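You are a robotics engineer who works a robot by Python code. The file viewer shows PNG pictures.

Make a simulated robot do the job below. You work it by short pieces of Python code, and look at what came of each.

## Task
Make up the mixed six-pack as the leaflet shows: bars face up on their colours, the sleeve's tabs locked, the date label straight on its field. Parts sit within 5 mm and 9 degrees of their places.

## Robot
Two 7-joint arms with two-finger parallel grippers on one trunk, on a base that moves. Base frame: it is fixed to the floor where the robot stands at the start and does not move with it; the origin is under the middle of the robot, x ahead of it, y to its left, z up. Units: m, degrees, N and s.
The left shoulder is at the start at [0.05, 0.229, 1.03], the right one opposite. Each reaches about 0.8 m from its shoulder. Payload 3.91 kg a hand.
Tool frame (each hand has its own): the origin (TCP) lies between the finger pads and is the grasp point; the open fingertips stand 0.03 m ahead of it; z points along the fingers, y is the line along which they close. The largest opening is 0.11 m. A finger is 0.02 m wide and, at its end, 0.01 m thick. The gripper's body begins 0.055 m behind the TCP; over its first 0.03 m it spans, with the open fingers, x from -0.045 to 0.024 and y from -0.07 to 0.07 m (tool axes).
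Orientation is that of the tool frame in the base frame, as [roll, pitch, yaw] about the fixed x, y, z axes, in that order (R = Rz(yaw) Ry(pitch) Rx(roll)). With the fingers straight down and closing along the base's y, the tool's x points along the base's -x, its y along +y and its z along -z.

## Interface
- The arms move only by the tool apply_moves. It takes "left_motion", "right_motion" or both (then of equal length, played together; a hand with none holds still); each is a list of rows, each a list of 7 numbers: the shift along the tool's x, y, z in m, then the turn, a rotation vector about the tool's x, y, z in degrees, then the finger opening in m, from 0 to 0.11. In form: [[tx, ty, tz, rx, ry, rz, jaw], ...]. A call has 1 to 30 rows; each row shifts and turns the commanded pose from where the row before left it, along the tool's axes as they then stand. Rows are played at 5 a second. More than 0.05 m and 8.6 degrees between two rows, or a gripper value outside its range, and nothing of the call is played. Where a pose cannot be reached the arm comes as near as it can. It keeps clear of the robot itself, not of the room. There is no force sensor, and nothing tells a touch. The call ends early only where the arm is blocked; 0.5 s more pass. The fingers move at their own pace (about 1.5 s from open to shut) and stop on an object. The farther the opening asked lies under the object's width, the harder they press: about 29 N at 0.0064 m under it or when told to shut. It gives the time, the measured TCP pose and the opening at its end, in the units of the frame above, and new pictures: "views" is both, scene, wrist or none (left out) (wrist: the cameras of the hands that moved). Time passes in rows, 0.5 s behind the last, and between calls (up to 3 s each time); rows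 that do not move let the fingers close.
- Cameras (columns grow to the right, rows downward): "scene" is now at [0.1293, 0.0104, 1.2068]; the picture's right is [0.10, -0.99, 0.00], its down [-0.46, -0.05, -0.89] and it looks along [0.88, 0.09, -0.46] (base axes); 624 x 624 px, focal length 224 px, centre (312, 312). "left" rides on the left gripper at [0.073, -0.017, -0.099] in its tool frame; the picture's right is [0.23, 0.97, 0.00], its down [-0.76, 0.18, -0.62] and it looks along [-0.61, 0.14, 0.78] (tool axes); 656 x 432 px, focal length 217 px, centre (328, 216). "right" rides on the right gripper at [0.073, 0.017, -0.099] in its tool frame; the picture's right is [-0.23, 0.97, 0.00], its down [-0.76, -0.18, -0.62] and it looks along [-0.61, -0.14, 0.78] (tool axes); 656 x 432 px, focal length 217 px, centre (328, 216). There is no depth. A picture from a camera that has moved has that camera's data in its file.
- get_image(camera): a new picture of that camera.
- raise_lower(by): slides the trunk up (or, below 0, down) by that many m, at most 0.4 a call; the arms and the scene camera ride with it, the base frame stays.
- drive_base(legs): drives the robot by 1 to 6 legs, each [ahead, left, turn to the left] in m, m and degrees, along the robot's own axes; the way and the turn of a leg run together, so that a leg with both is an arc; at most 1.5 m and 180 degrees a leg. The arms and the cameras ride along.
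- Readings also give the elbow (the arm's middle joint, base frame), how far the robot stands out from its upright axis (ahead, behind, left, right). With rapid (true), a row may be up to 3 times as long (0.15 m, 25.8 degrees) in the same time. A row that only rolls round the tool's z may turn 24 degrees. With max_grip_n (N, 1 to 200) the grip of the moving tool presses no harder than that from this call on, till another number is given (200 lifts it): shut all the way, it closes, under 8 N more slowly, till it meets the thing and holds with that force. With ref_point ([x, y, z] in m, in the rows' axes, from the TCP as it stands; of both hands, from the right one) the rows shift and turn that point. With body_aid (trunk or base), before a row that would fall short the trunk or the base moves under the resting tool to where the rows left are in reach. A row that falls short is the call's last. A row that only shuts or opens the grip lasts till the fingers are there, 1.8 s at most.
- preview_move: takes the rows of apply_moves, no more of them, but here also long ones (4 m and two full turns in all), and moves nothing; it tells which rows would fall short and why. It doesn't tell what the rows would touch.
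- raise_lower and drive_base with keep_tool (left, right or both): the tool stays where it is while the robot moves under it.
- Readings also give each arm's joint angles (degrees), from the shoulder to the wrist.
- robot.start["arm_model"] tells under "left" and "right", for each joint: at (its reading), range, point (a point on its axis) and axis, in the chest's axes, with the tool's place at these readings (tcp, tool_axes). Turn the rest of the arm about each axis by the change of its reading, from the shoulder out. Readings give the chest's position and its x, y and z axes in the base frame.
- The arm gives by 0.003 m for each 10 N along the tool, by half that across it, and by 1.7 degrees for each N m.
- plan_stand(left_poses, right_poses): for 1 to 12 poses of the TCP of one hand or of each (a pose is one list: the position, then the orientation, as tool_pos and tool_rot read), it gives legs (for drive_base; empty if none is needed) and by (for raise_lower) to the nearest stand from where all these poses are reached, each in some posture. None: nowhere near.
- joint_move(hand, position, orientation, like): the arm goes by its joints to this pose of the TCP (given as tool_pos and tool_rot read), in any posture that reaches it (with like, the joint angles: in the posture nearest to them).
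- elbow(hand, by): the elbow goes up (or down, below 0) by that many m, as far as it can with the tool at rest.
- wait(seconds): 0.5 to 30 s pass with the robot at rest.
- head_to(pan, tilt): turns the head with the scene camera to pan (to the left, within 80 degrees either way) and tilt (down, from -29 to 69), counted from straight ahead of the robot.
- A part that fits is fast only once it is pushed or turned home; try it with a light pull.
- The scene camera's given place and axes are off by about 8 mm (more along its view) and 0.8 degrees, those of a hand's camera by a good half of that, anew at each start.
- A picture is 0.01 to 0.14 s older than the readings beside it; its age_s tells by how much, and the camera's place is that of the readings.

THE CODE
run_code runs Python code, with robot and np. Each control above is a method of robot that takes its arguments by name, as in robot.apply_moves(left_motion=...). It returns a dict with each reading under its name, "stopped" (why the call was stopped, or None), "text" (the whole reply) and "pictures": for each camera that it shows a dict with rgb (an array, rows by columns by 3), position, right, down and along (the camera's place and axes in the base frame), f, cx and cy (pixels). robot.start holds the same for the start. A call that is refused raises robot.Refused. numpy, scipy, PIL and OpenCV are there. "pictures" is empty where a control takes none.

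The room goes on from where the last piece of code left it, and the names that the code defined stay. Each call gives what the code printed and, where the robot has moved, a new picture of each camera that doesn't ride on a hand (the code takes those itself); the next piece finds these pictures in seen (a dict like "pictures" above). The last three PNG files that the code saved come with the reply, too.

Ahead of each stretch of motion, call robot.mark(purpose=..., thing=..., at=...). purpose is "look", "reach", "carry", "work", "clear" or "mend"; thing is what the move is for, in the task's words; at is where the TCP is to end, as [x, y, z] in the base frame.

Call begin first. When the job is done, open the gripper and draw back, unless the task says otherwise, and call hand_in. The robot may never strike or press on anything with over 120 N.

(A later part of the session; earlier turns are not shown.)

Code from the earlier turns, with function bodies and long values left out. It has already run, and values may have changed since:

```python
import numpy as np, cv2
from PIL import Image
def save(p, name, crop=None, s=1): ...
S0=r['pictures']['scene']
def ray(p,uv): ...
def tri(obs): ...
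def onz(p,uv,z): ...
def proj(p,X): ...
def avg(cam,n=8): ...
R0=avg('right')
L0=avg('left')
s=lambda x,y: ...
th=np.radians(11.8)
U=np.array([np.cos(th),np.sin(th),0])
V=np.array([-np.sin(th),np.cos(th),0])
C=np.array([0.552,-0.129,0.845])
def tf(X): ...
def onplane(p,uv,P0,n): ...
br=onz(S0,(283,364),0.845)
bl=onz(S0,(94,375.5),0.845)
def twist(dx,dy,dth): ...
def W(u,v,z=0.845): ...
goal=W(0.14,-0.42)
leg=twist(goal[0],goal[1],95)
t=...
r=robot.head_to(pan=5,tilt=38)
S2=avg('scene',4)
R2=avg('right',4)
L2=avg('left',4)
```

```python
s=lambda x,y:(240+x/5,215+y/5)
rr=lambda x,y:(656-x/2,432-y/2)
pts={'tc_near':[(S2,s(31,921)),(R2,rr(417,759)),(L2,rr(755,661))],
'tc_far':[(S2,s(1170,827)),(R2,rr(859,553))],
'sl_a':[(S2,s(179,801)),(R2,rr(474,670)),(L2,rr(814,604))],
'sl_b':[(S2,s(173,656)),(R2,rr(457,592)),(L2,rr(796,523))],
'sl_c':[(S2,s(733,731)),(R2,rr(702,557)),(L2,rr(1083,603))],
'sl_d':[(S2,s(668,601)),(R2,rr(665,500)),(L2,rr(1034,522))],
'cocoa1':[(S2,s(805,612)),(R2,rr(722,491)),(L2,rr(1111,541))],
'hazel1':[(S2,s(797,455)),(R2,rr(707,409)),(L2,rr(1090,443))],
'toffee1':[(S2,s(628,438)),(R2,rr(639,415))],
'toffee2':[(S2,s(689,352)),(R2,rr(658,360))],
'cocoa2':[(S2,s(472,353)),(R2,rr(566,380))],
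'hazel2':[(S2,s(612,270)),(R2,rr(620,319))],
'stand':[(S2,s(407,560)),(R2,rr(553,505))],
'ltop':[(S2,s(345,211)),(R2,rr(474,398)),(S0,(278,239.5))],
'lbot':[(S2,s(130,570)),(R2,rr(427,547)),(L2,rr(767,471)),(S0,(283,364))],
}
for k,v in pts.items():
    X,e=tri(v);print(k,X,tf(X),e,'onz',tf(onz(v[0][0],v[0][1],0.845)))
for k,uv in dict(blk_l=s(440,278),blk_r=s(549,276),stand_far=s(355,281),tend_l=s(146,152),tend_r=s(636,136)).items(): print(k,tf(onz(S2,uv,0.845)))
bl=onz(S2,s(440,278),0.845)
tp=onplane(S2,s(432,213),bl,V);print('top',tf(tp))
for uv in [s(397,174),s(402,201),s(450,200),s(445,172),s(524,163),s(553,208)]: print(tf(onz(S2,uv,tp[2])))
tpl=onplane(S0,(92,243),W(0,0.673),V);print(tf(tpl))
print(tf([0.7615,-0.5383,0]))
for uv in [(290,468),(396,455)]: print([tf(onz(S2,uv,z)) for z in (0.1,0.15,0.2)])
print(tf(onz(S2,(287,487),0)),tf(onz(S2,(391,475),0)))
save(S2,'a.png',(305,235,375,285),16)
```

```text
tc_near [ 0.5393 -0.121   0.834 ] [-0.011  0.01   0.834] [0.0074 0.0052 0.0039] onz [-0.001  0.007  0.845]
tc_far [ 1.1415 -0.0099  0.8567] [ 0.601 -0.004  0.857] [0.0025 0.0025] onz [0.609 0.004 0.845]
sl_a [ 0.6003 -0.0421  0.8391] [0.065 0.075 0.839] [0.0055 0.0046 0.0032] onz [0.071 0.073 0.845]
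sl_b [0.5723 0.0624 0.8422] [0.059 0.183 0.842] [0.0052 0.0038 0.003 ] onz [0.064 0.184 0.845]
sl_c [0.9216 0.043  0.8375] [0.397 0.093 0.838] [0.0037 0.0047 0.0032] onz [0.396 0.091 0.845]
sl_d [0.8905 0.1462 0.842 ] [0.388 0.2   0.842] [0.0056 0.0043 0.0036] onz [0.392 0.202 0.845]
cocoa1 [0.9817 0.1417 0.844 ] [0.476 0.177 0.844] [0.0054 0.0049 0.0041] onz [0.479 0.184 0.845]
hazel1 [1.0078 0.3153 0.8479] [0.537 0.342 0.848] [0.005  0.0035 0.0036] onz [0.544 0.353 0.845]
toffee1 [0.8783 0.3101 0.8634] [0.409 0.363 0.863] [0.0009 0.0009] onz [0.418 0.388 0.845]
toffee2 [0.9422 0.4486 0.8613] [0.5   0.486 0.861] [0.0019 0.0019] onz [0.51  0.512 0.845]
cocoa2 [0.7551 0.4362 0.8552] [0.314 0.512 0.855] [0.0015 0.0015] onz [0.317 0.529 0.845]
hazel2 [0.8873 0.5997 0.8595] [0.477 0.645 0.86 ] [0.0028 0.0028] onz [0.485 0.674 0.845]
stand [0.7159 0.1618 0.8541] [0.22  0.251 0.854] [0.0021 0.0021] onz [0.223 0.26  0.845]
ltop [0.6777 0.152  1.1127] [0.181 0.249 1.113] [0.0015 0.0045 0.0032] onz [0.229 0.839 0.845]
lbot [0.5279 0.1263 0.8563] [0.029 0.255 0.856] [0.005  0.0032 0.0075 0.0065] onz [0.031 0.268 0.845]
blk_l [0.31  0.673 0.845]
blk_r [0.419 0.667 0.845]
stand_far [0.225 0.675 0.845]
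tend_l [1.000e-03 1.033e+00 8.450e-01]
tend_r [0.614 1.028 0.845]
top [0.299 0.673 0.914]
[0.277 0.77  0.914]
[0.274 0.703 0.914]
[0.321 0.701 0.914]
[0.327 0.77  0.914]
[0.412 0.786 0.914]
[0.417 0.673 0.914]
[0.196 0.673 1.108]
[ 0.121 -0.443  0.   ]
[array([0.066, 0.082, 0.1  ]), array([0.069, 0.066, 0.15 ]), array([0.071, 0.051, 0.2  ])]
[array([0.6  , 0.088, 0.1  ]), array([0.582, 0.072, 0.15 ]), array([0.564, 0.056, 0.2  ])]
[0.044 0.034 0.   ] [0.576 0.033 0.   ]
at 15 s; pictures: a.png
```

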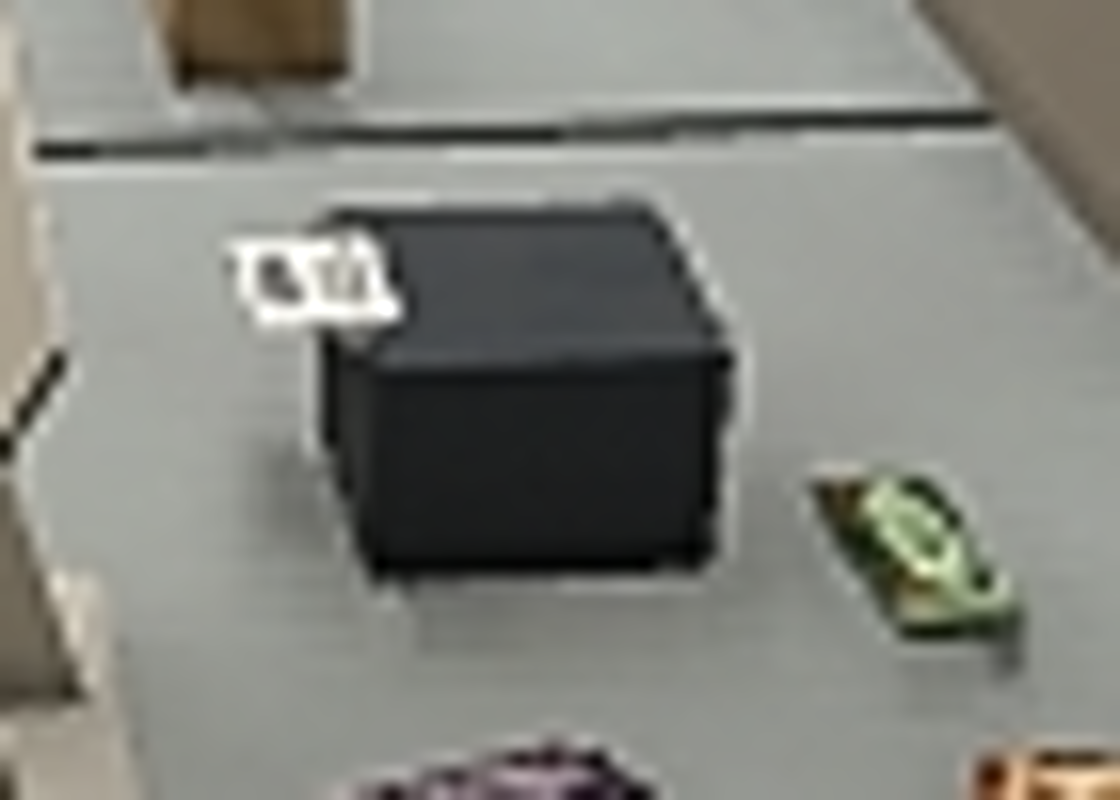

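```python
from scipy.spatial.transform import Rotation as Rot
def rob(X,b):
    c,s_=np.cos(np.radians(b[2])),np.sin(np.radians(b[2]));d=np.array(X[:2])-b[:2]
    return np.array([c*d[0]+s_*d[1],-s_*d[0]+c*d[1]]).round(3)
b=np.array([0.7615,-0.5383,91.2])
for nm,P,bb in (('R2',R2,b),('L2',L2,b),('R0',R0,np.zeros(3)),('L0',L0,np.zeros(3))):
    for z in (0.05,0.25):
        print(nm,z,[tuple(rob(onz(P,(x,0),z),bb)) for x in (0,100,200,328,450,550,655)])
AM=robot.start['arm_model']
def fk(hand,q):
    m=AM[hand];R=np.eye(3);t=np.zeros(3);pts=[];axs=[]
    for i in range(7):
        a=np.array(m['axis'][i]);a=a/np.linalg.norm(a);p=np.array(m['point'][i])
        pts.append(R@p+t);axs.append(R@a)
        Ri=Rot.from_rotvec(a*np.radians(q[i]-m['at'][i])).as_matrix()
        t=R@(p-Ri@p)+t;R=R@Ri
    Rt=np.array(m['tool_axes']).T
    return R@np.array(m['tcp'])+t,R@Rt,np.array(pts),np.array(axs)
for h in ('left','right'):
    p,R,pts,axs=fk(h,[0]*7);print(h,p.round(3));print(R.round(2));print(pts.round(3));print(axs.round(2))
```

```text
R2 0.05 [(np.float64(-0.161), np.float64(-1.493)), (np.float64(-0.055), np.float64(-1.042)), (np.float64(0.05), np.float64(-0.59)), (np.float64(0.186), np.float64(-0.013)), (np.float64(0.315), np.float64(0.537)), (np.float64(0.42), np.float64(0.987)), (np.float64(0.531), np.float64(1.459))]
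R2 0.25 [(np.float64(-0.09), np.float64(-1.288)), (np.float64(0.0), np.float64(-0.901)), (np.float64(0.091), np.float64(-0.513)), (np.float64(0.207), np.float64(-0.018)), (np.float64(0.318), np.float64(0.454)), (np.float64(0.409), np.float64(0.84)), (np.float64(0.504), np.float64(1.246))]
L2 0.05 [(np.float64(0.483), np.float64(-1.129)), (np.float64(0.382), np.float64(-0.703)), (np.float64(0.281), np.float64(-0.276)), (np.float64(0.152), np.float64(0.27)), (np.float64(0.028), np.float64(0.792)), (np.float64(-0.073), np.float64(1.219)), (np.float64(-0.179), np.float64(1.668))]
L2 0.25 [(np.float64(0.455), np.float64(-0.915)), (np.float64(0.369), np.float64(-0.552)), (np.float64(0.283), np.float64(-0.189)), (np.float64(0.173), np.float64(0.275)), (np.float64(0.068), np.float64(0.718)), (np.float64(-0.018), np.float64(1.082)), (np.float64(-0.108), np.float64(1.464))]
R0 0.05 [(np.float64(-0.096), np.float64(-1.309)), (np.float64(-0.004), np.float64(-0.915)), (np.float64(0.088), np.float64(-0.522)), (np.float64(0.206), np.float64(-0.018)), (np.float64(0.318), np.float64(0.462)), (np.float64(0.41), np.float64(0.855)), (np.float64(0.507), np.float64(1.268))]
R0 0.25 [(np.float64(-0.026), np.float64(-1.104)), (np.float64(0.052), np.float64(-0.774)), (np.float64(0.129), np.float64(-0.445)), (np.float64(0.227), np.float64(-0.023)), (np.float64(0.321), np.float64(0.379)), (np.float64(0.398), np.float64(0.708)), (np.float64(0.479), np.float64(1.054))]
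L0 0.05 [(np.float64(0.455), np.float64(-0.942)), (np.float64(0.369), np.float64(-0.573)), (np.float64(0.282), np.float64(-0.203)), (np.float64(0.172), np.float64(0.27)), (np.float64(0.066), np.float64(0.722)), (np.float64(-0.02), np.float64(1.091)), (np.float64(-0.111), np.float64(1.48))]
L0 0.25 [(np.float64(0.427), np.float64(-0.728)), (np.float64(0.356), np.float64(-0.422)), (np.float64(0.284), np.float64(-0.116)), (np.float64(0.193), np.float64(0.275)), (np.float64(0.106), np.float64(0.648)), (np.float64(0.034), np.float64(0.954)), (np.float64(-0.041), np.float64(1.276))]
left [ 0.05   0.229 -0.8  ]
[[-1.  0. -0.]
 [ 0.  1.  0.]
 [ 0.  0. -1.]]
[[ 0.05   0.165  0.   ]
 [ 0.05   0.229  0.   ]
 [ 0.05   0.229 -0.093]
 [ 0.07   0.229 -0.31 ]
 [ 0.05   0.229 -0.406]
 [ 0.05   0.229 -0.61 ]
 [ 0.05   0.229 -0.665]]
[[ 0. -1.  0.]
 [ 1.  0. -0.]
 [ 0. -0.  1.]
 [-0. -1.  0.]
 [ 0.  0.  1.]
 [-0. -1. -0.]
 [ 0. -0.  1.]]
right [ 0.05  -0.229 -0.8  ]
[[-1. -0.  0.]
 [-0.  1.  0.]
 [-0.  0. -1.]]
[[ 0.05  -0.165  0.   ]
 [ 0.05  -0.229  0.   ]
 [ 0.05  -0.229 -0.093]
 [ 0.07  -0.229 -0.31 ]
 [ 0.05  -0.229 -0.406]
 [ 0.05  -0.229 -0.61 ]
 [ 0.05  -0.229 -0.665]]
[[ 0. -1.  0.]
 [-1.  0. -0.]
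 [ 0. -0. -1.]
 [ 0. -1. -0.]
 [ 0.  0. -1.]
 [ 0. -1.  0.]
 [ 0.  0. -1.]]
at 15 s; pictures: none, as the robot has not moved
```

```python
from scipy.spatial.transform import Slerp
TH=11.8
ST={}
def upd(r):
    for k,v in r.items():
        if k not in('pictures','text'): ST[k]=v
    return r
upd(r)
def pose(h): return np.array(ST[h+'_tool_pos'],float),Rot.from_euler('xyz',ST[h+'_tool_rot'],degrees=True).as_matrix()
def ori(psi,tilt=0,lean=0,roll=0):
    # psi: table-frame direction of -x (camera's look); tilt: fingers lean toward psi; lean: about psi axis; roll: about tool z
    a=np.radians(psi+TH);f=np.array([np.cos(a),np.sin(a),0]);t=np.radians(tilt);Z=np.array([0,0,1.])
    z=np.sin(t)*f-np.cos(t)*Z;x=-(np.cos(t)*f+np.sin(t)*Z);R=np.c_[x,np.cross(z,x),z]
    return Rot.from_rotvec(f*np.radians(lean)).as_matrix()@R@Rot.from_euler('z',roll,degrees=True).as_matrix()
def rows_from(poses,p0,R0_):
    out=[];p,R=p0,R0_
    for (q,Q,j) in poses:
        out.append([*map(float,R.T@(q-p)),*map(float,Rot.from_matrix(R.T@Q).as_rotvec(degrees=True)),float(np.clip(j,0,0.11))]);p,R=q,Q
    return out
def path(p0,R0_,j0,wps,n=None,vmax=0.042,wmax=8.0,acc=0.018,blend=0.04):
    # wps: (p,R,jaw[,speed]); corners rounded, speed eased; returns list of (p,R,jaw)
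    P=[np.array(p0)]+[np.array(w[0],float) for w in wps];Rs=[R0_]+[w[1] for w in wps];J=[j0]+[w[2] for w in wps]
    vs=[w[3] if len(w)>3 else vmax for w in wps]
    L=[max(np.linalg.norm(P[i+1]-P[i]),np.degrees(Rot.from_matrix(Rs[i].T@Rs[i+1]).magnitude())*vmax/wmax,1e-4) for i in range(len(wps))]
    S=np.r_[0,np.cumsum(L)];ss=np.linspace(0,S[-1],2000);sl=Slerp(S,Rot.from_matrix(Rs))
    def lin(s_): return np.array([np.interp(s_,S,[p[k] for p in P]) for k in range(3)]).T
    pp=lin(ss)
    for i in range(1,len(P)-1):
        b=min(blend,L[i-1]/2,L[i]/2);m=abs(ss-S[i])<b;t=((ss[m]-S[i]+b)/(2*b))[:,None]
        pp[m]=(1-t)**2*lin(S[i]-b)+2*t*(1-t)*P[i]+t*t*lin(S[i]+b)
    v=np.array([vs[min(np.searchsorted(S,x,side='right')-1,len(vs)-1)] for x in ss]);ds=ss[1]
    v[0]=min(v[0],acc*0.4);v[-1]=min(v[-1],acc*0.25)
    for i in range(1,len(v)): v[i]=min(v[i],np.sqrt(v[i-1]**2+2*acc*ds))
    for i in range(len(v)-2,-1,-1): v[i]=min(v[i],np.sqrt(v[i+1]**2+2*acc*0.7*ds))
    T=np.r_[0,np.cumsum(ds/(0.5*(v[1:]+v[:-1])))];N=n or max(1,int(np.ceil(T[-1])))
    out=[]
    for k in range(1,N+1):
        x=min(np.interp(T[-1]*k/N,T,ss),S[-1])
        out.append((np.array([np.interp(x,ss,pp[:,c]) for c in range(3)]),sl(x).as_matrix(),np.interp(x,S,J)))
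    return out
CMD={h:[*pose(h),0.11] for h in('left','right')}
def sync(h=None):
    for k in([h] if h else('left','right')): CMD[k][0],CMD[k][1]=pose(k)
def plan(left=None,right=None,**kw):
    d={h:w for h,w in(('left',left),('right',right)) if w}
    ps={h:path(*CMD[h],w,**kw) for h,w in d.items()};N=max(len(v) for v in ps.values())
    kw=dict(kw);kw['n']=N
    return {h:path(*CMD[h],w,**kw) for h,w in d.items()}
def prev(ps):
    r=robot.preview_move(**{h+'_motion':rows_from(v,*CMD[h][:2])[:30] for h,v in ps.items()});print(r['text']);return r
def play(ps,show=True,**kw):
    N=len(next(iter(ps.values())))
    for i in range(0,N,30):
        r=upd(robot.apply_moves(**{h+'_motion':rows_from(v[i:i+30],*CMD[h][:2]) for h,v in ps.items()},**kw))
        for h,v in ps.items(): CMD[h]=list(v[i:i+30][-1])
        bad=r['stopped'] or 'short' in r['text']
        if bad: print(r['text']);print('STOP',r['stopped']);break
    if show:
        for h in ps:
            p,R=pose(h);print(h,'at',tf4(p),'err mm',((p-CMD[h][0])@np.c_[U,V,[0,0,1]]*1000).round(1),'deg',round(np.degrees(Rot.from_matrix(R.T@CMD[h][1]).magnitude()),2),'w',ST[h+'_width'],'elbow',tf(ST[h+'_elbow']),ST[h+'_joint angles'],'t',ST['clock'])
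    return r
def tf4(X): d=np.array(X)-C; return np.array([d@U,d@V,X[2]]).round(4)
print(tf(pose('right')[0]),tf(pose('left')[0]))
ps=plan(right=[(W(0.30,0.0,1.12),ori(50),0.11)]);print(len(ps['right']));q=prev(ps);print(q.keys())
```

```text
[ 0.261 -0.052  1.361] [-0.123 -0.025  1.29 ]
9
every row is in reach
dict_keys(['stopped', 'text', 'every row is in reach', 'pictures'])
at 15 s; pictures: scene
```

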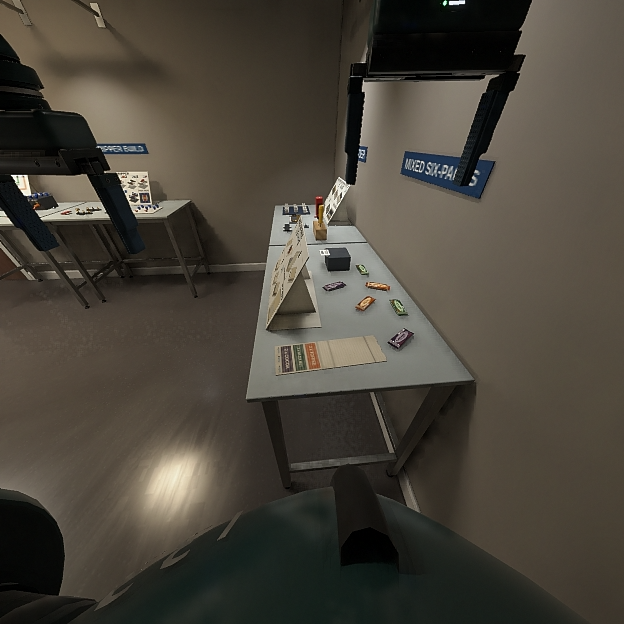

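```python
tgt=W(0.24,0.02,1.07)
robot.mark(purpose='reach',thing='hazelnut bar',at=list(map(float,tgt)))
ps=plan(right=[(tgt,ori(55),0.11)]);r=play(ps)
R3=avg('right',6);save(np.rot90(R3['rgb'],2),'b.png',s=2)
print(r['text'])
```

```text
right at [0.2393 0.0238 1.0704] err mm [-0.7  3.8  0.4] deg 0.22 w 0.1098 elbow [ 0.464 -0.167  1.318] [112.4, 14.7, -111.3, 85.8, -66.8, 77.4, -91.2] t 17.8
clock: 17.8
left_tool_pos: [0.4362, -0.1784, 1.2895]
left_tool_rot: [179.9, 0.1, -88.6]
left_width: 0.1098
left_joint angles: [-10.5, 132.1, 34.6, 99.3, 134.6, -98.9, 30.2]
left_elbow: [0.3032, -0.4421, 1.4189]
right_tool_pos: [0.7814, -0.0568, 1.0704]
right_tool_rot: [-180.0, 0.1, -113.0]
right_width: 0.1098
right_joint angles: [112.4, 14.7, -111.3, 85.8, -66.8, 77.4, -91.2]
right_elbow: [1.0402, -0.1981, 1.3183]
right joints allow a turn about the tool's z of: [280.0, -80.0]
trunk travel left (down, up): [-0.429, 0.074]
robot x, y, heading: [0.7615, -0.5383, 91.2]
stands out: [0.526, 0.295, 0.526, 0.357]
chest position: [0.7611, -0.5377, 1.2096]
chest axes: [[-0.0232, 0.9997, 0.0], [-0.9997, -0.0232, 0.0], [0.0, 0.0, 1.0]]
head pan, tilt: [5.0, 37.9]
at 18 s; pictures: scene, b.png
```

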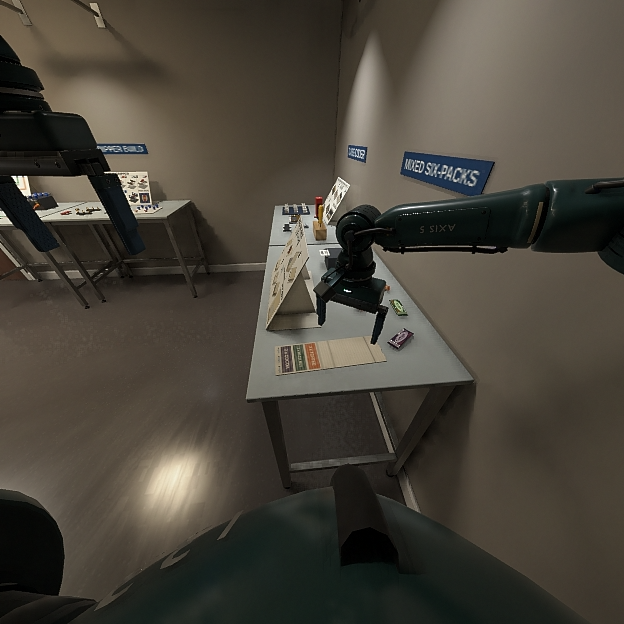

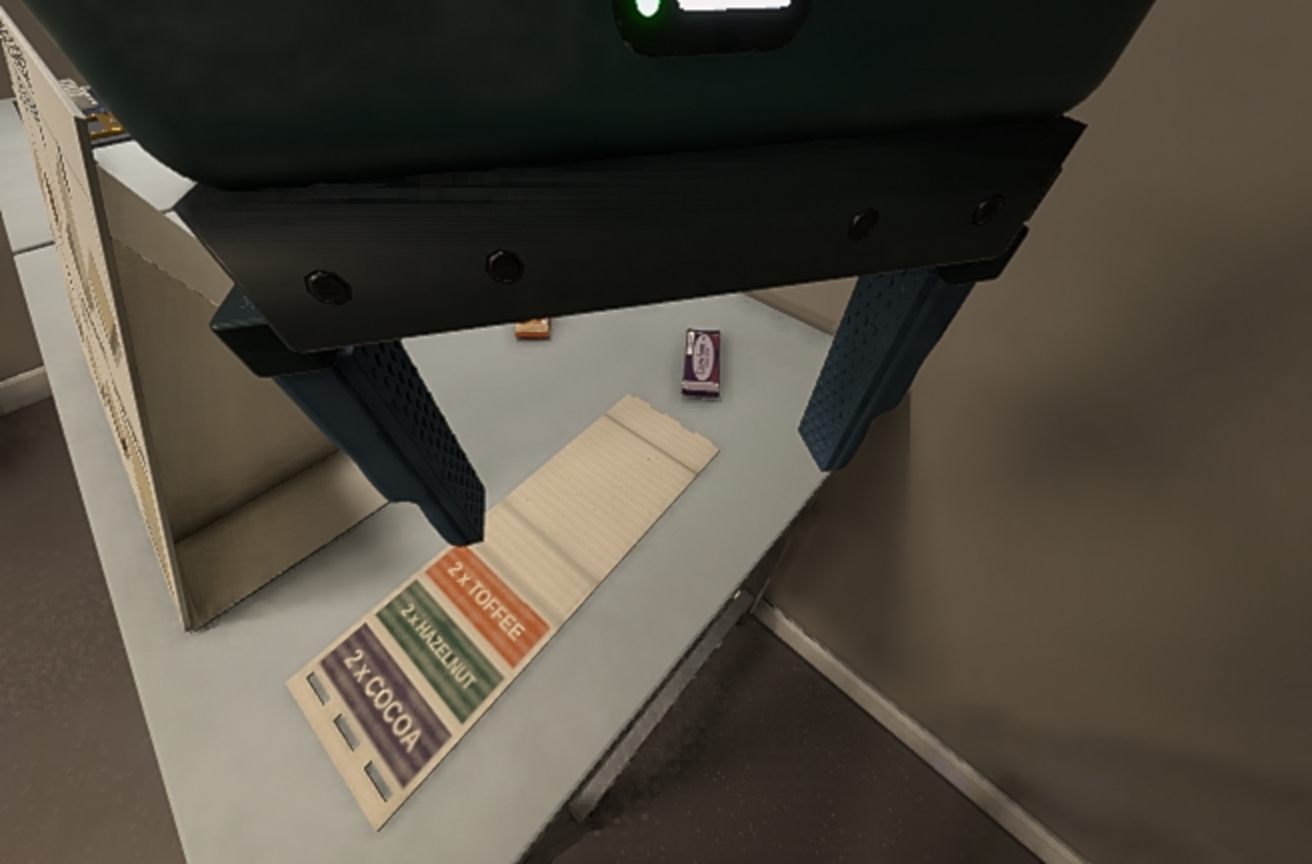

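```python
for z in (0.05,0.25): print(z,[tuple(map(float,rob(onz(R3,(x,0),z),b))) for x in (0,100,150,200,250,328)])
def rect(p,u0,u1,v0,v1,z,res=0.0004,grid=0.01,name=None,frame=None):
    us=np.arange(u0,u1,res);vs=np.arange(v1,v0,-res);uu,vv=np.meshgrid(us,vs)
    O,A,B=frame if frame else (C,U,V)
    X=O[None,None]+uu[...,None]*A+vv[...,None]*B;X[...,2]=z
    d=X-p['position'];zz=d@p['along']
    mx=(p['cx']+p['f']*(d@p['right'])/zz-0.5).astype(np.float32);my=(p['cy']+p['f']*(d@p['down'])/zz-0.5).astype(np.float32)
    im=cv2.remap(np.asarray(p['rgb']).astype(np.float32),mx,my,cv2.INTER_CUBIC).clip(0,255).astype(np.uint8)
    if grid:
        for g in np.arange(np.ceil(u0/grid),u1/grid):
            x=int(round((g*grid-u0)/res));cv2.line(im,(x,0),(x,8),(255,255,0),1)
            if g%2==0: cv2.putText(im,'%d'%round(g*grid*1000),(x-12,22),0,0.4,(255,255,0),1)
        for g in np.arange(np.ceil(v0/grid),v1/grid):
            y=int(round((v1-g*grid)/res));cv2.line(im,(0,y),(8,y),(255,255,0),1)
            if g%2==0: cv2.putText(im,'%d'%round(g*grid*1000),(10,y+4),0,0.4,(255,255,0),1)
    if name: Image.fromarray(im).save(name)
    return im
rect(R3,0.04,0.56,0.04,0.26,0.845,name='a.png')
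rect(R2,0.04,0.56,0.04,0.26,0.845,name='b.png')
save(np.rot90(R3['rgb'],2),'c.png',(290,150,390,250),10)
```

```text
0.05 [(-0.403, -0.869), (-0.182, -0.577), (-0.071, -0.431), (0.04, -0.285), (0.151, -0.139), (0.324, 0.089)]
0.25 [(-0.256, -0.711), (-0.074, -0.472), (0.016, -0.352), (0.107, -0.232), (0.199, -0.112), (0.341, 0.076)]
at 18 s; pictures: a.png, b.png, c.png
```

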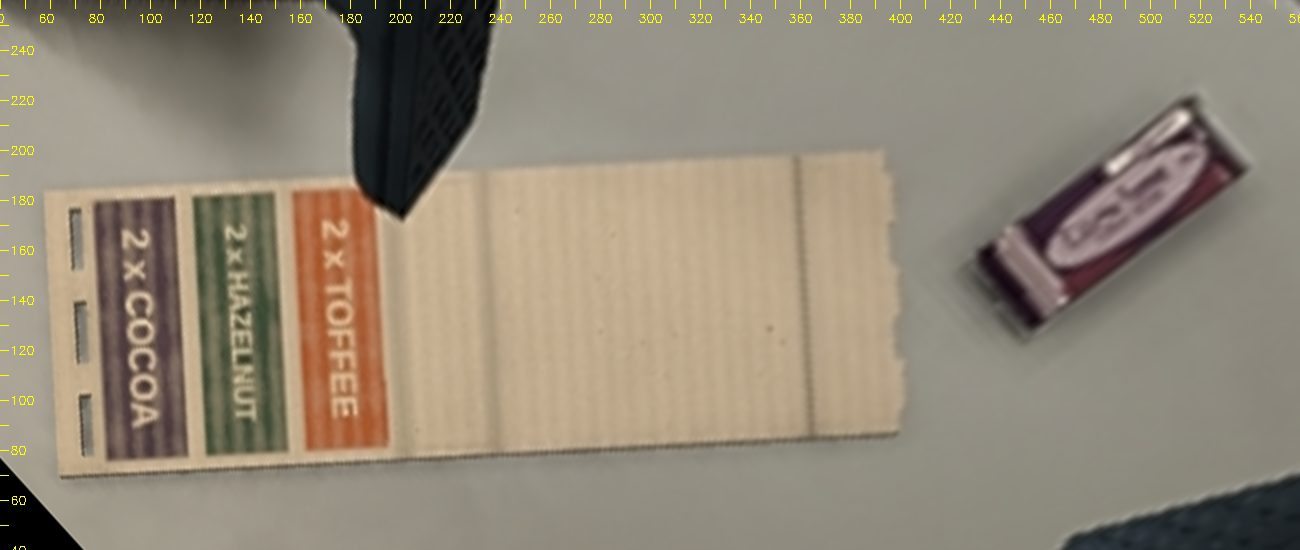

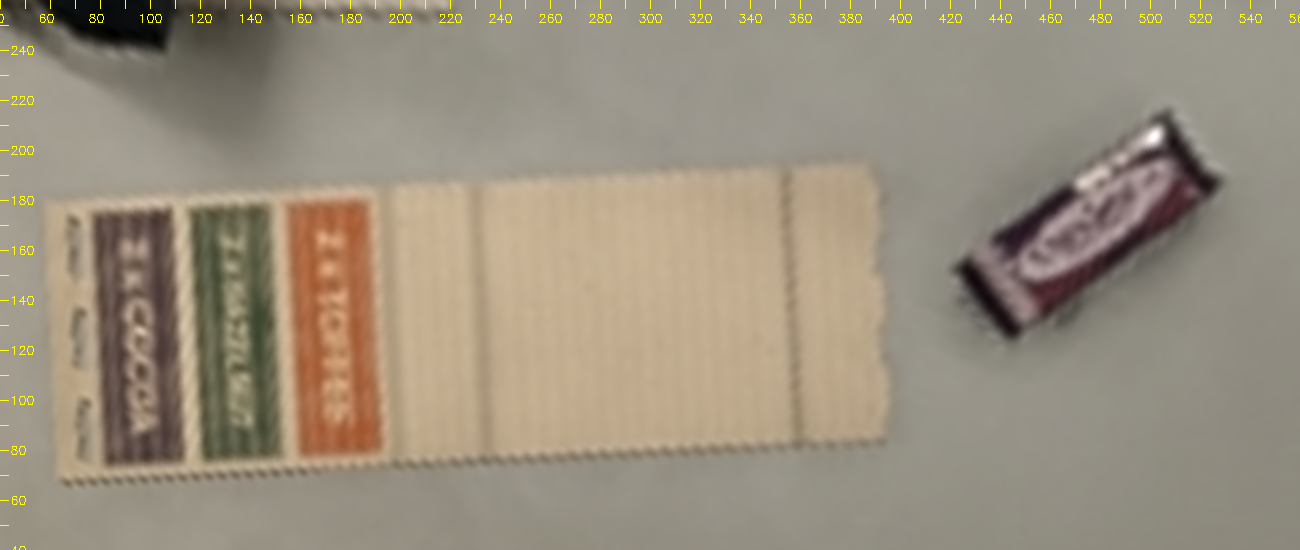

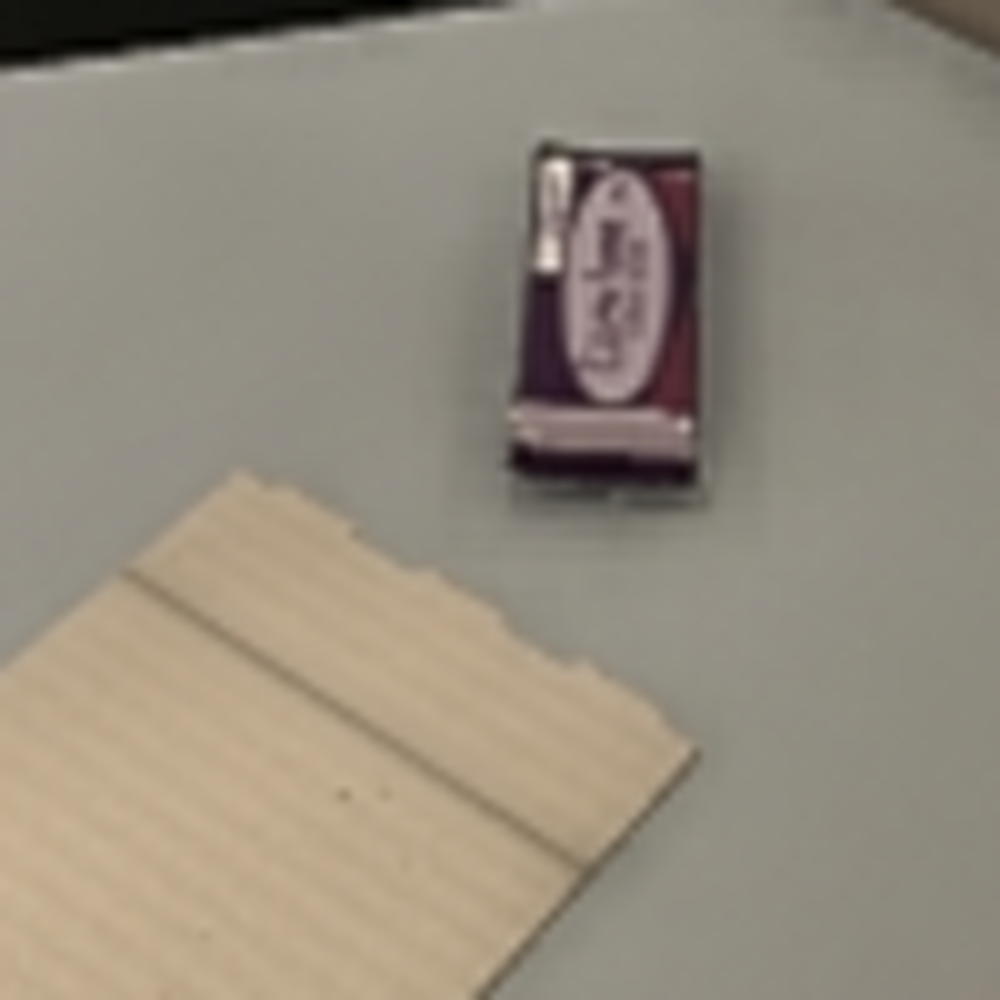

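```python
def P6(p,R): return [*map(float,p),*map(float,Rot.from_matrix(R).as_euler('xyz',degrees=True))]
def after(legs,b0=None):
    x,y,h=ST['robot x, y, heading'] if b0 is None else b0
    for a,l,t in legs:
        tt=np.radians(t);M=np.eye(2) if abs(tt)<1e-6 else np.array([[np.sin(tt),-(1-np.cos(tt))],[1-np.cos(tt),np.sin(tt)]])/tt
        d=M@[a,l];hh=np.radians(h);x+=np.cos(hh)*d[0]-np.sin(hh)*d[1];y+=np.sin(hh)*d[0]+np.cos(hh)*d[1];h+=t
    return tf([x,y,0])[:2],round(h-TH,1)
for nm,ps_ in dict(hz2=[P6(W(0.478,0.645,0.875),ori(100,35))],hz2v=[P6(W(0.478,0.645,0.875),ori(100,0))],
    allb=[P6(W(0.478,0.645,0.875),ori(100,35)),P6(W(0.137,0.13,0.875),ori(93,35))],
    t2=[P6(W(0.50,0.486,0.875),ori(65,20))]).items():
    q=robot.plan_stand(right_poses=ps_);print(nm,q['text'])
    try: print(after(q['legs']))
    except Exception as e: print(e,q)
rect(S2,0.22,0.66,0.26,0.82,0.857,res=0.0006,name='a.png')
rect(R2,0.22,0.66,0.26,0.82,0.857,res=0.0006,name='b.png')
```

```text
hz2 legs: [[0.75, 0.45, 0.0], [0.0, 0.0, 15.0]]
by: -0.3
(array([-0.183,  0.376]), 94.4)
hz2v legs: [[0.9, 0.525, 0.0]]
by: -0.1
(array([-0.229,  0.538]), 79.4)
allb legs: [[0.675, 0.45, 0.0], [0.0, 0.0, 15.0]]
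by: -0.1
(array([-0.197,  0.303]), 94.4)
t2 legs: [[0.675, 0.45, 0.0], [0.0, 0.0, 15.0]]
by: 0.0
(array([-0.197,  0.303]), 94.4)
at 18 s; pictures: scene, a.png, b.png
```

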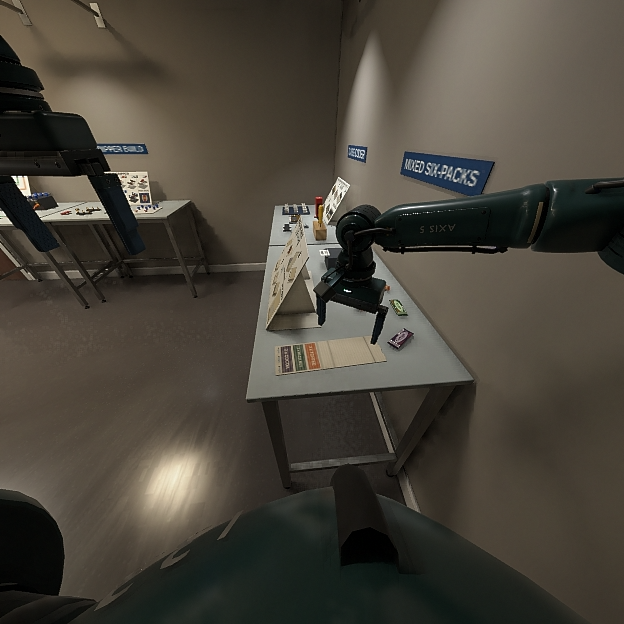

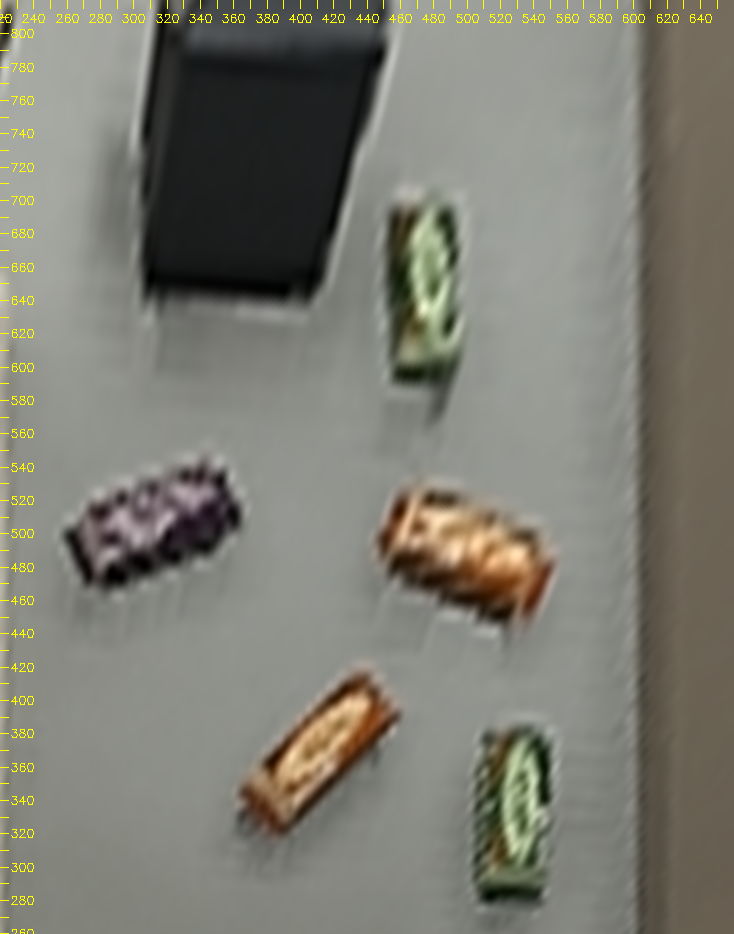

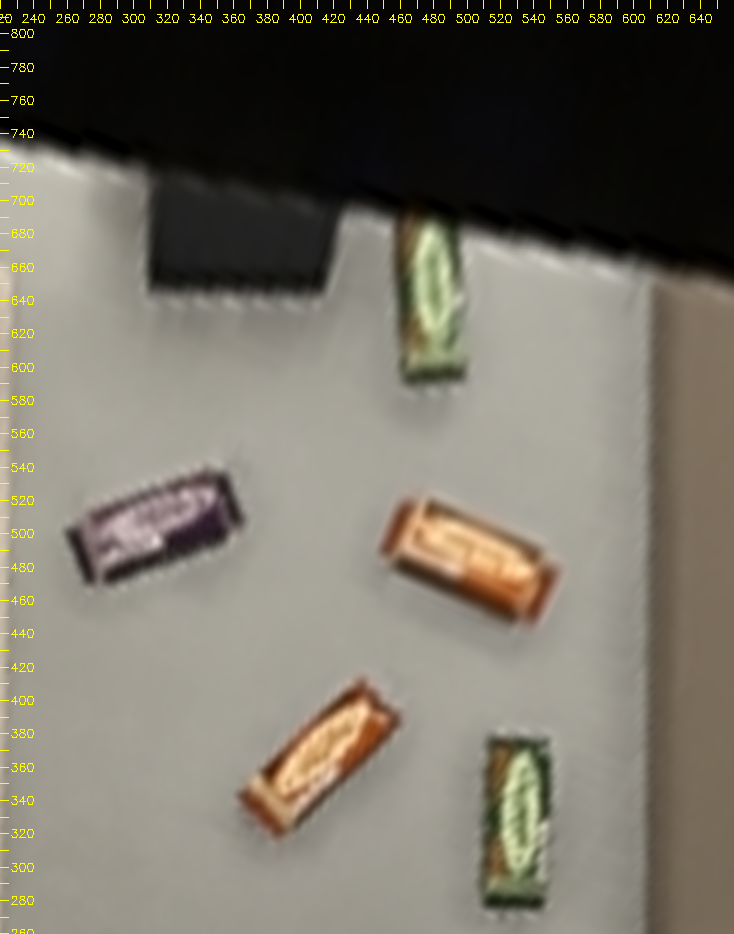

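```python
for v in (0.2,0.25,0.3,0.35,0.4,0.45):
  for u in (0.3,0.5):
    q=robot.plan_stand(right_poses=[P6(W(u,v,0.875),ori(90,0))])
    print(u,v,q['legs'],q['by'],after(q['legs']))
```

```text
0.3 0.2 [[0.15, 0.0, 0.0], [0.0, 0.0, 15.0]] 0.0 (array([ 0.149, -0.296]), 94.4)
0.5 0.2 [[0.15, 0.0, 0.0], [0.0, 0.0, 15.0]] 0.0 (array([ 0.149, -0.296]), 94.4)
0.3 0.25 [[0.15, 0.0, 0.0], [0.0, 0.0, 15.0]] -0.1 (array([ 0.149, -0.296]), 94.4)
0.5 0.25 [[0.15, 0.0, 0.0], [0.0, 0.0, 30.0]] 0.0 (array([ 0.149, -0.296]), 109.4)
0.3 0.3 [[0.15, 0.0, 0.0], [0.0, 0.0, 30.0]] -0.1 (array([ 0.149, -0.296]), 109.4)
0.5 0.3 [[0.15, -0.075, 0.0], [0.0, 0.0, 30.0]] -0.1 (array([ 0.223, -0.31 ]), 109.4)
0.3 0.35 [[0.15, 0.0, 0.0], [0.0, 0.0, 60.0]] 0.0 (array([ 0.149, -0.296]), 139.4)
0.5 0.35 [[0.15, -0.075, 0.0], [0.0, 0.0, 60.0]] -0.1 (array([ 0.223, -0.31 ]), 139.4)
0.3 0.4 [[0.15, 0.0, 0.0], [0.0, 0.0, 60.0]] -0.1 (array([ 0.149, -0.296]), 139.4)
0.5 0.4 [[0.675, 0.45, 0.0], [0.0, 0.0, 15.0]] -0.1 (array([-0.197,  0.303]), 94.4)
0.3 0.45 [[0.525, 0.525, 0.0]] 0.0 (array([-0.298,  0.169]), 79.4)
0.5 0.45 [[0.675, 0.45, 0.0], [0.0, 0.0, 15.0]] -0.1 (array([-0.197,  0.303]), 94.4)
at 18 s; pictures: scene
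```

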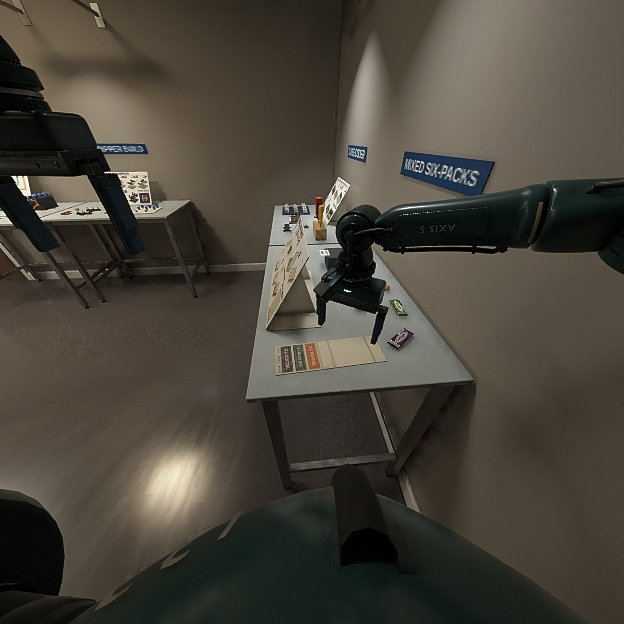

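```python
def chest(b,z):
    a=np.radians(b[2]);Rc=np.array([[np.cos(a),-np.sin(a),0],[np.sin(a),np.cos(a),0],[0,0,1]]);return np.array([b[0],b[1],z]),Rc
def cur_chest(): return np.array(ST['chest position']),np.array(ST['chest axes']).T
def stand(u,v,h,z): p=W(u,v);return chest([p[0],p[1],h+TH],z)
def ikstep(hand,q,p,R,ch,it=30,Wt=None):
    o,Rc=ch;pc=Rc.T@(p-o);Rt=Rc.T@R;q=np.array(q,float);lim=np.array(AM[hand]['range'])
    for _ in range(it):
        t,Rr,pts,axs=fk(hand,q);e=np.r_[pc-t,0.3*Rot.from_matrix(Rt@Rr.T).as_rotvec()]
        if np.linalg.norm(e)<1e-5:break
        J=np.vstack([np.cross(axs,t-pts).T,0.3*axs.T]);w=np.ones(7)
        for _2 in range(3):
            Jw=J*w;dq=w*(Jw.T@np.linalg.solve(Jw@Jw.T+1e-5*np.eye(6),e));dq=np.degrees(dq);dq*=min(1,6/abs(dq).max())
            bad=((q+dq<lim[:,0])|(q+dq>lim[:,1]))&(w>0)
            if not bad.any():break
            w[bad]=0
        q=np.clip(q+dq,lim[:,0],lim[:,1])
    t,Rr,pts,axs=fk(hand,q)
    return q,np.linalg.norm(e),(pts@Rc.T+o)
def sim(hand,q,poses,ch,every=3,show=True):
    mu=-9;
    for i,(p,R,*_) in enumerate(poses):
        q,e,pts=ikstep(hand,q,p,R,ch);mu=max(mu,tf(pts[3])[0])
        if show and (i%every==0 or i==len(poses)-1): print(i,tf(p),'q',q.round(0),'e',round(e,4),'elb',tf(pts[3]))
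    return q,mu
p0=np.array([0.8179,-0.127,1.3612]);R0_=Rot.from_euler('xyz',[-179.9,-0.1,-88.8],degrees=True).as_matrix()
sim('right',[132.2,16.0,-87.7,69.5,-54.1,115.3,-117.3],path(p0,R0_,.11,[(W(0.24,0.02,1.07),ori(55),0.11)]),cur_chest())
print(ST['right_joint angles'])
for uv in [(416,510),(404,478)]: print(tf(onz(S2,uv,0.0)))
for uv in [rr(755,616),rr(1040,860),rr(900,748)]: print(tf(onz(R3,uv,0.0)))
print('crossbar',tri([(R3,rr(575,808)),(R2,rr(566,737)),(S2,(290,467))]),tf(tri([(R3,rr(575,808)),(R2,rr(566,737)),(S2,(290,467))])[0]))
X=tri([(R3,rr(745,598)),(R2,rr(742,650)),(S2,(395,457))]);print(X,tf(X[0]))
```

```text
0 [ 0.26  -0.049  1.347] q [ 131.   17.  -88.   72.  -54.  113. -115.] e 0.0 elb [ 0.467 -0.224  1.409]
3 [ 0.252 -0.023  1.243] q [ 123.   20.  -94.   84.  -60.  100. -104.] e 0.0 elb [ 0.484 -0.203  1.371]
6 [0.244 0.005 1.13 ] q [ 114.   18. -102.   88.  -67.   87.  -94.] e 0.0 elb [ 0.483 -0.177  1.327]
9 [0.24 0.02 1.07] q [ 108.   16. -106.   86.  -72.   81.  -89.] e 0.0 elb [ 0.475 -0.163  1.3  ]
[112.4, 14.7, -111.3, 85.8, -66.8, 77.4, -91.2]
[ 0.641 -0.11   0.   ]
[0.637 0.015 0.   ]
[0.598 0.005 0.   ]
[ 0.59  -0.656  0.   ]
[ 0.58  -0.385  0.   ]
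crossbar (array([ 0.6152, -0.0779,  0.2509]), array([0.0073, 0.0079, 0.002 ])) [0.072 0.037 0.251]
(array([1.0675, 0.0092, 0.2486]), array([0.0074, 0.0056, 0.0057])) [0.533 0.03  0.249]
at 18 s; pictures: none, as the robot has not moved
```

```python
ZT=0.844
def tip(u,v,z,R): return W(u,v,z)-0.025*R[:,2]
def seq_sim(ch,q,targets,p0,R0_):
    for nm,p,R in targets:
        ps=path(p0,R0_,.1,[(p+[0,0,0.08],R,.1),(p,R,.1),(p+[0,0,0.08],R,.1)],vmax=0.02,wmax=4);mu=-9;me=0;low=None
        for (pp,RR,_) in ps:
            q,e,pts=ikstep('right',q,pp,RR,ch);mu=max(mu,tf(pts[3])[0]);me=max(me,e)
            if low is None or np.linalg.norm(pp-p)<low[0]: low=(np.linalg.norm(pp-p),q.round(0),tf(pts[3]))
        print(nm,'max elbow u',mu,'err',round(me,4),low[1],low[2]);p0,R0_=ps[-1][:2]
    return q,p0,R0_
def T_(nm,u,v,psi,t): R=ori(psi,t);return nm,tip(u,v,ZT+0.008,R),R
near=[T_('c1',.476,.172,38,0),T_('pl',.097,.128,93,0),T_('t1',.411,.365,48,10),T_('pl',.176,.132,93,10),T_('h1',.528,.326,0,0),T_('pl',.137,.13,3,0)]
far=[T_('h2',.479,.635,92,40),T_('pl',.137,.12,93,40),T_('t2',.501,.484,66,15),T_('pl',.176,.132,183,15),T_('c2',.313,.503,113,15),T_('pl',.097,.128,183,15)]
def ride(ch):
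    o,Rc=cur_chest();p,R=pose('right');return ch[0]+ch[1]@Rc.T@(p-o),ch[1]@Rc.T@R
for st in [(0.12,-0.29,110,1.21),(0.2,-0.29,135,1.16),(0.24,-0.29,145,1.14)]:
    print(st);ch=stand(*st);q,p0,R0_=seq_sim(ch,ST['right_joint angles'],near+far,*ride(ch))
```

```text
(0.12, -0.29, 110, 1.21)
c1 max elbow u 0.617 err 0.0 [ 123.   99. -142.  108. -101.   73.  -95.] [ 0.615 -0.079  1.177]
pl max elbow u 0.616 err 0.0 [ 101.   28. -127.  109.  -90.   57.  -85.] [0.348 0.141 1.253]
t1 max elbow u 0.504 err 0.0 [ 101.   56. -134.   70.  -81.   56. -105.] [0.487 0.095 1.231]
pl max elbow u 0.517 err 0.0 [ 105.   42. -135.  124. -113.   58.  -75.] [0.422 0.124 1.258]
h1 max elbow u 0.569 err 0.0 [ 102.   67. -137.   60.  -66.   62.  -85.] [0.535 0.058 1.223]
pl max elbow u 0.561 err 0.0 [ 105.   34. -133.  114.  -92.   54.    3.] [0.38  0.135 1.265]
h2 max elbow u 0.455 err 0.0978 [  73.   42.  -95.   22.  -91.   27. -169.] [0.421 0.119 1.137]
pl max elbow u 0.535 err 0.0777 [  69.   38. -110.  132. -161.   98.  -61.] [0.403 0.117 1.11 ]
t2 max elbow u 0.55 err 0.0238 [  75.   36.  -90.    5.  -85.   63. -168.] [0.389 0.13  1.143]
pl max elbow u 0.392 err 0.4186 [  52.  -21. -136.    6.  -97.   55. -170.] [ 0.127 -0.004  1.025]
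c2 max elbow u 0.434 err 0.4086 [  81.   43.  -98.   44.  -92.   57. -170.] [0.424 0.124 1.17 ]
pl max elbow u 0.482 err 0.0758 [ 113.   27. -146.  116.  -94.   26. -170.] [0.351 0.129 1.305]
(0.2, -0.29, 135, 1.16)
c1 max elbow u 0.607 err 0.0 [ 125.  144. -113.  126. -113.  105.  -99.] [ 0.602 -0.091  1.017]
pl max elbow u 0.606 err 0.0 [ 115.   49. -135.  123.  -90.   60.  -71.] [0.345 0.207 1.238]
t1 max elbow u 0.565 err 0.0 [ 139.  106. -141.   95. -112.   87.  -97.] [0.565 0.096 1.095]
pl max elbow u 0.567 err 0.0 [ 122.   64. -145.  139. -111.   67.  -62.] [0.424 0.195 1.224]
h1 max elbow u 0.581 err 0.0 [ 143.  123. -121.   87. -118.  103.  -77.] [0.578 0.035 1.029]
pl max elbow u 0.579 err 0.0 [ 122.   55. -143.  129.  -92.   59.   17.] [0.384 0.201 1.245]
h2 max elbow u 0.535 err 0.0296 [  62.   74.  -80.   34.  -88.   33. -171.] [0.466 0.181 1.114]
pl max elbow u 0.571 err 0.0242 [ 112.   24. -147.  143. -130.   85.  -13.] [0.213 0.182 1.252]
t2 max elbow u 0.577 err 0.0281 [ 126.   87. -147.   58.  -88.   62. -139.] [0.524 0.147 1.161]
pl max elbow u 0.584 err 0.0131 [ -30.  126.   -4.  137. -101.   27. -164.] [0.427 0.161 1.307]
c2 max elbow u 0.534 err 0.0212 [ -66.  110.   36.   63.  -71.   52. -171.] [0.452 0.19  1.192]
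pl max elbow u 0.519 err 0.0031 [ -66.  117.   44.  130. -102.   51. -161.] [0.415 0.201 1.21 ]
(0.24, -0.29, 145, 1.14)
c1 max elbow u 0.641 err 0.0282 [ 42. 143. -94. 131. -79.  40. -92.] [0.575 0.002 1.315]
pl max elbow u 0.639 err 0.0122 [  90.   67. -101.  126.  -96.   81.  -68.] [0.374 0.234 1.136]
t1 max elbow u 0.581 err 0.0 [  96.  112. -104.  101. -104.   82.  -92.] [0.58  0.111 1.125]
pl max elbow u 0.583 err 0.0 [  89.   81. -104.  143. -111.   85.  -65.] [0.45  0.213 1.134]
h1 max elbow u 0.62 err 0.0017 [ 103.  128. -102.   93.  -98.   89.  -69.] [0.617 0.039 1.097]
pl max elbow u 0.618 err 0.0 [  94.   75. -107.  132.  -97.   80.   19.] [0.417 0.224 1.142]
h2 max elbow u 0.548 err 0.0141 [  10.   83.  -21.   39.  -92.   38. -172.] [0.485 0.193 1.099]
pl max elbow u 0.494 err 0.1367 [ -66.  147.   15.  143.   32.  -78. -171.] [0.223 0.203 1.231]
t2 max elbow u 0.501 err 0.1431 [   7.  109.  -56.   67.  -58.   46. -141.] [0.501 0.171 1.227]
pl max elbow u 0.557 err 0.0067 [   5.  107.  -29.  142. -101.   48. -167.] [0.494 0.178 1.221]
c2 max elbow u 0.552 err 0.0123 [  71.   88.  -82.   68.  -90.   65. -168.] [0.484 0.196 1.133]
pl max elbow u 0.528 err 0.0 [  70.   78.  -82.  134. -106.   70. -162.] [0.439 0.216 1.114]
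at 18 s; pictures: none, as the robot has not moved
```

```python
from scipy.optimize import brentq
def Rx(a): return Rot.from_euler('x',a,degrees=True).as_matrix()
def Ry(a): return Rot.from_euler('y',a,degrees=True).as_matrix()
def Rz(a): return Rot.from_euler('z',a,degrees=True).as_matrix()
LIM=np.array(AM['right']['range']);E0=np.array([0.02,0,-0.31]);F0=np.array([-0.02,0,-0.30])
def aik(hand,p,R,ch,sw):
    o,Rc=ch;sg=1 if hand=='left' else -1
    S=np.array([0.05,sg*0.229,0]);Rt=Rc.T@R;Wc=Rc.T@(p-o)-0.19*Rt[:,2]-S;d=np.linalg.norm(Wc)
    a,b_=np.linalg.norm(E0),np.linalg.norm(F0)
    if d>0.6095 or d<0.15: return []
    q4=np.degrees(np.arccos((d*d-a*a-b_*b_)/(2*a*b_))+np.arctan2(.02,.31)+np.arctan2(.02,.30))
    w=E0+Ry(-q4)@F0;n=Wc/d;up=np.array([0,0,1.])-n*n[2];up/=np.linalg.norm(up);out=sg*np.cross(up,n)
    e=np.cos(np.radians(sw))*up+np.sin(np.radians(sw))*out
    n0=w/np.linalg.norm(w);e0=E0-n0*(E0@n0);e0/=np.linalg.norm(e0)
    Rs=np.c_[n,e,np.cross(n,e)]@np.c_[n0,e0,np.cross(n0,e0)].T
    El=o+Rc@(S+Rs@E0)
    import warnings
    with warnings.catch_warnings():
        warnings.simplefilter('ignore')
        y,x,z=Rot.from_matrix(Rs).as_euler('YXZ',degrees=True)
        A,B,Cc=Rot.from_matrix((Rs@Ry(-q4)).T@Rt@np.diag([-1,1,-1])).as_euler('ZYZ',degrees=True)
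    wrap=lambda v:(v+180)%360-180
    res=[]
    for (y_,x_,z_) in((y,x,z),(y+180,180-x,z+180)):
        for (A_,B_,C_) in((A,B,Cc),(A+180,-B,Cc+180)):
            q=wrap(np.array([-y_,sg*x_,sg*z_,q4,sg*A_,-B_,sg*C_]))
            m=min((q-LIM[:,0]).min(),(LIM[:,1]-q).min())
            if m>0: res.append((q,El,m))
    return res
def swiv(hand,ch=None):
    o,Rc=ch or cur_chest();sg=1 if hand=='left' else -1;p,R=pose(hand)
    S=o+Rc@[0.05,sg*0.229,0];n=p-0.19*R[:,2]-S;n/=np.linalg.norm(n);up=np.array([0,0,1.])-n*n[2];up/=np.linalg.norm(up);out=sg*np.cross(up,n)
    e=np.array(ST[hand+'_elbow'])-S;return np.degrees(np.arctan2(e@out,e@up))
sw=swiv('right');print(sw,[(q.round(1),tf(E)) for q,E,m in aik('right',*pose('right'),cur_chest(),sw)])
def table(hand,ch,targets,sws=(0,15,30,45,60,75,90,105),sgn=1):
    for nm,p,R in targets:
        print(nm)
        for s_ in sws:
            for q,E,m in aik(hand,p,R,ch,s_):
                if q[5]*sgn>0: print('   ',s_,q.round(0).astype(int),tf(E))
for st in [(0.14,-0.29,110,1.21),(0.24,-0.285,140,1.16)]:
    print('=====',st);table('right',stand(*st),near if st[2]<120 else far,sws=(15,30,45,60,90))
```

```text
64.02954021121147 [(array([ 112.4,   14.4, -111.7,   85.3,  113.4,  -77.2,   88.4]), array([ 0.465, -0.166,  1.319])), (array([ 112.4,   14.4, -111.7,   85.3,  -66.6,   77.2,  -91.6]), array([ 0.465, -0.166,  1.319]))]
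===== (0.14, -0.29, 110, 1.21)
c1
    15 [ -44  134  -20  108  -49   19 -109] [0.498 0.064 1.347]
    30 [-38 123 -16 108 -71  29 -94] [0.547 0.035 1.325]
    45 [-32 111 -13 108 -83  41 -89] [0.587 0.004 1.29 ]
    60 [-22  99 -13 108 -92  54 -88] [ 0.614 -0.027  1.245]
    90 [ -28   75   12  108 -108   78  -93] [ 0.627 -0.079  1.136]
pl
    45 [ 108   15 -141  104  -80   42  -86] [0.302 0.134 1.287]
    60 [  99   23 -129  104  -90   54  -84] [0.34  0.144 1.243]
    90 [  75   33  -98  104 -107   78  -88] [0.39  0.133 1.136]
t1
    45 [ 103   48 -146   69  -72   49 -104] [0.476 0.112 1.242]
    60 [  94   54 -127   69  -86   57 -102] [0.5   0.101 1.21 ]
    90 [  64   58  -77   69 -109   74 -105] [0.518 0.077 1.135]
pl
    60 [ 101   36 -135  120 -114   56  -72] [0.412 0.135 1.248]
    90 [  70   48  -98  120 -123   79  -85] [0.47  0.106 1.133]
h1
    60 [  92   67 -125   61  -72   62  -81] [0.553 0.059 1.204]
    90 [ 53  68 -63  61 -98  77 -79] [0.564 0.036 1.137]
pl
    45 [ 109   21 -144  110  -85   41    4] [0.337 0.135 1.291]
    60 [ 100   30 -131  110  -93   54    4] [0.378 0.141 1.246]
    90 [  73   40  -97  110 -108   78   -1] [0.43  0.123 1.136]
===== (0.24, -0.285, 140, 1.16)
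h2
    30 [  77   68 -139   21  -19   28  161] [0.437 0.218 1.117]
    45 [  72   70 -119   21  -38   30  166] [0.443 0.215 1.112]
    60 [ 64  70 -97  21 -56  32 170] [0.449 0.212 1.105]
pl
    60 [ 101   30 -139  138 -131   93  -16] [0.23  0.207 1.197]
    90 [  72   45 -109  138 -146  112  -38] [0.314 0.221 1.082]
t2
    15 [ -39  116  -32   65  -30   34 -152] [0.458 0.2   1.248]
    30 [ -29  109  -28   65  -51   39 -142] [0.492 0.188 1.234]
    45 [ -15  102  -29   65  -68   46 -135] [0.52  0.177 1.211]
    60 [  15   96  -47   65  -82   54 -133] [0.542 0.165 1.181]
    90 [ -35   79   30   65 -107   70 -134] [0.557 0.147 1.109]
pl
    30 [ -39  138   -5  137 -126   16 -131] [0.362 0.185 1.326]
    45 [ -38  124    0  137 -113   28 -150] [0.42  0.198 1.286]
    60 [ -40  111    8  137 -111   41 -159] [0.469 0.2   1.233]
    90 [   6   81  -27  137 -113   68 -172] [0.526 0.172 1.105]
c2
    15 [-57 128 -11  64 -15  34 165] [0.378 0.22  1.246]
    60 [ 111   74 -142   64  -73   50 -169] [0.466 0.21  1.18 ]
    90 [  46   77  -53   64  -99   66 -168] [0.486 0.197 1.109]
pl
    45 [ -52  136   20  128 -105   29 -144] [0.338 0.207 1.284]
    60 [ 118   56 -146  128 -106   42 -151] [0.381 0.223 1.232]
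    60 [ -62  124   34  128 -106   42 -151] [0.381 0.223 1.232]
    90 [  65   69  -84  128 -112   68 -162] [0.437 0.216 1.107]
at 18 s; pictures: none, as the robot has not moved
```

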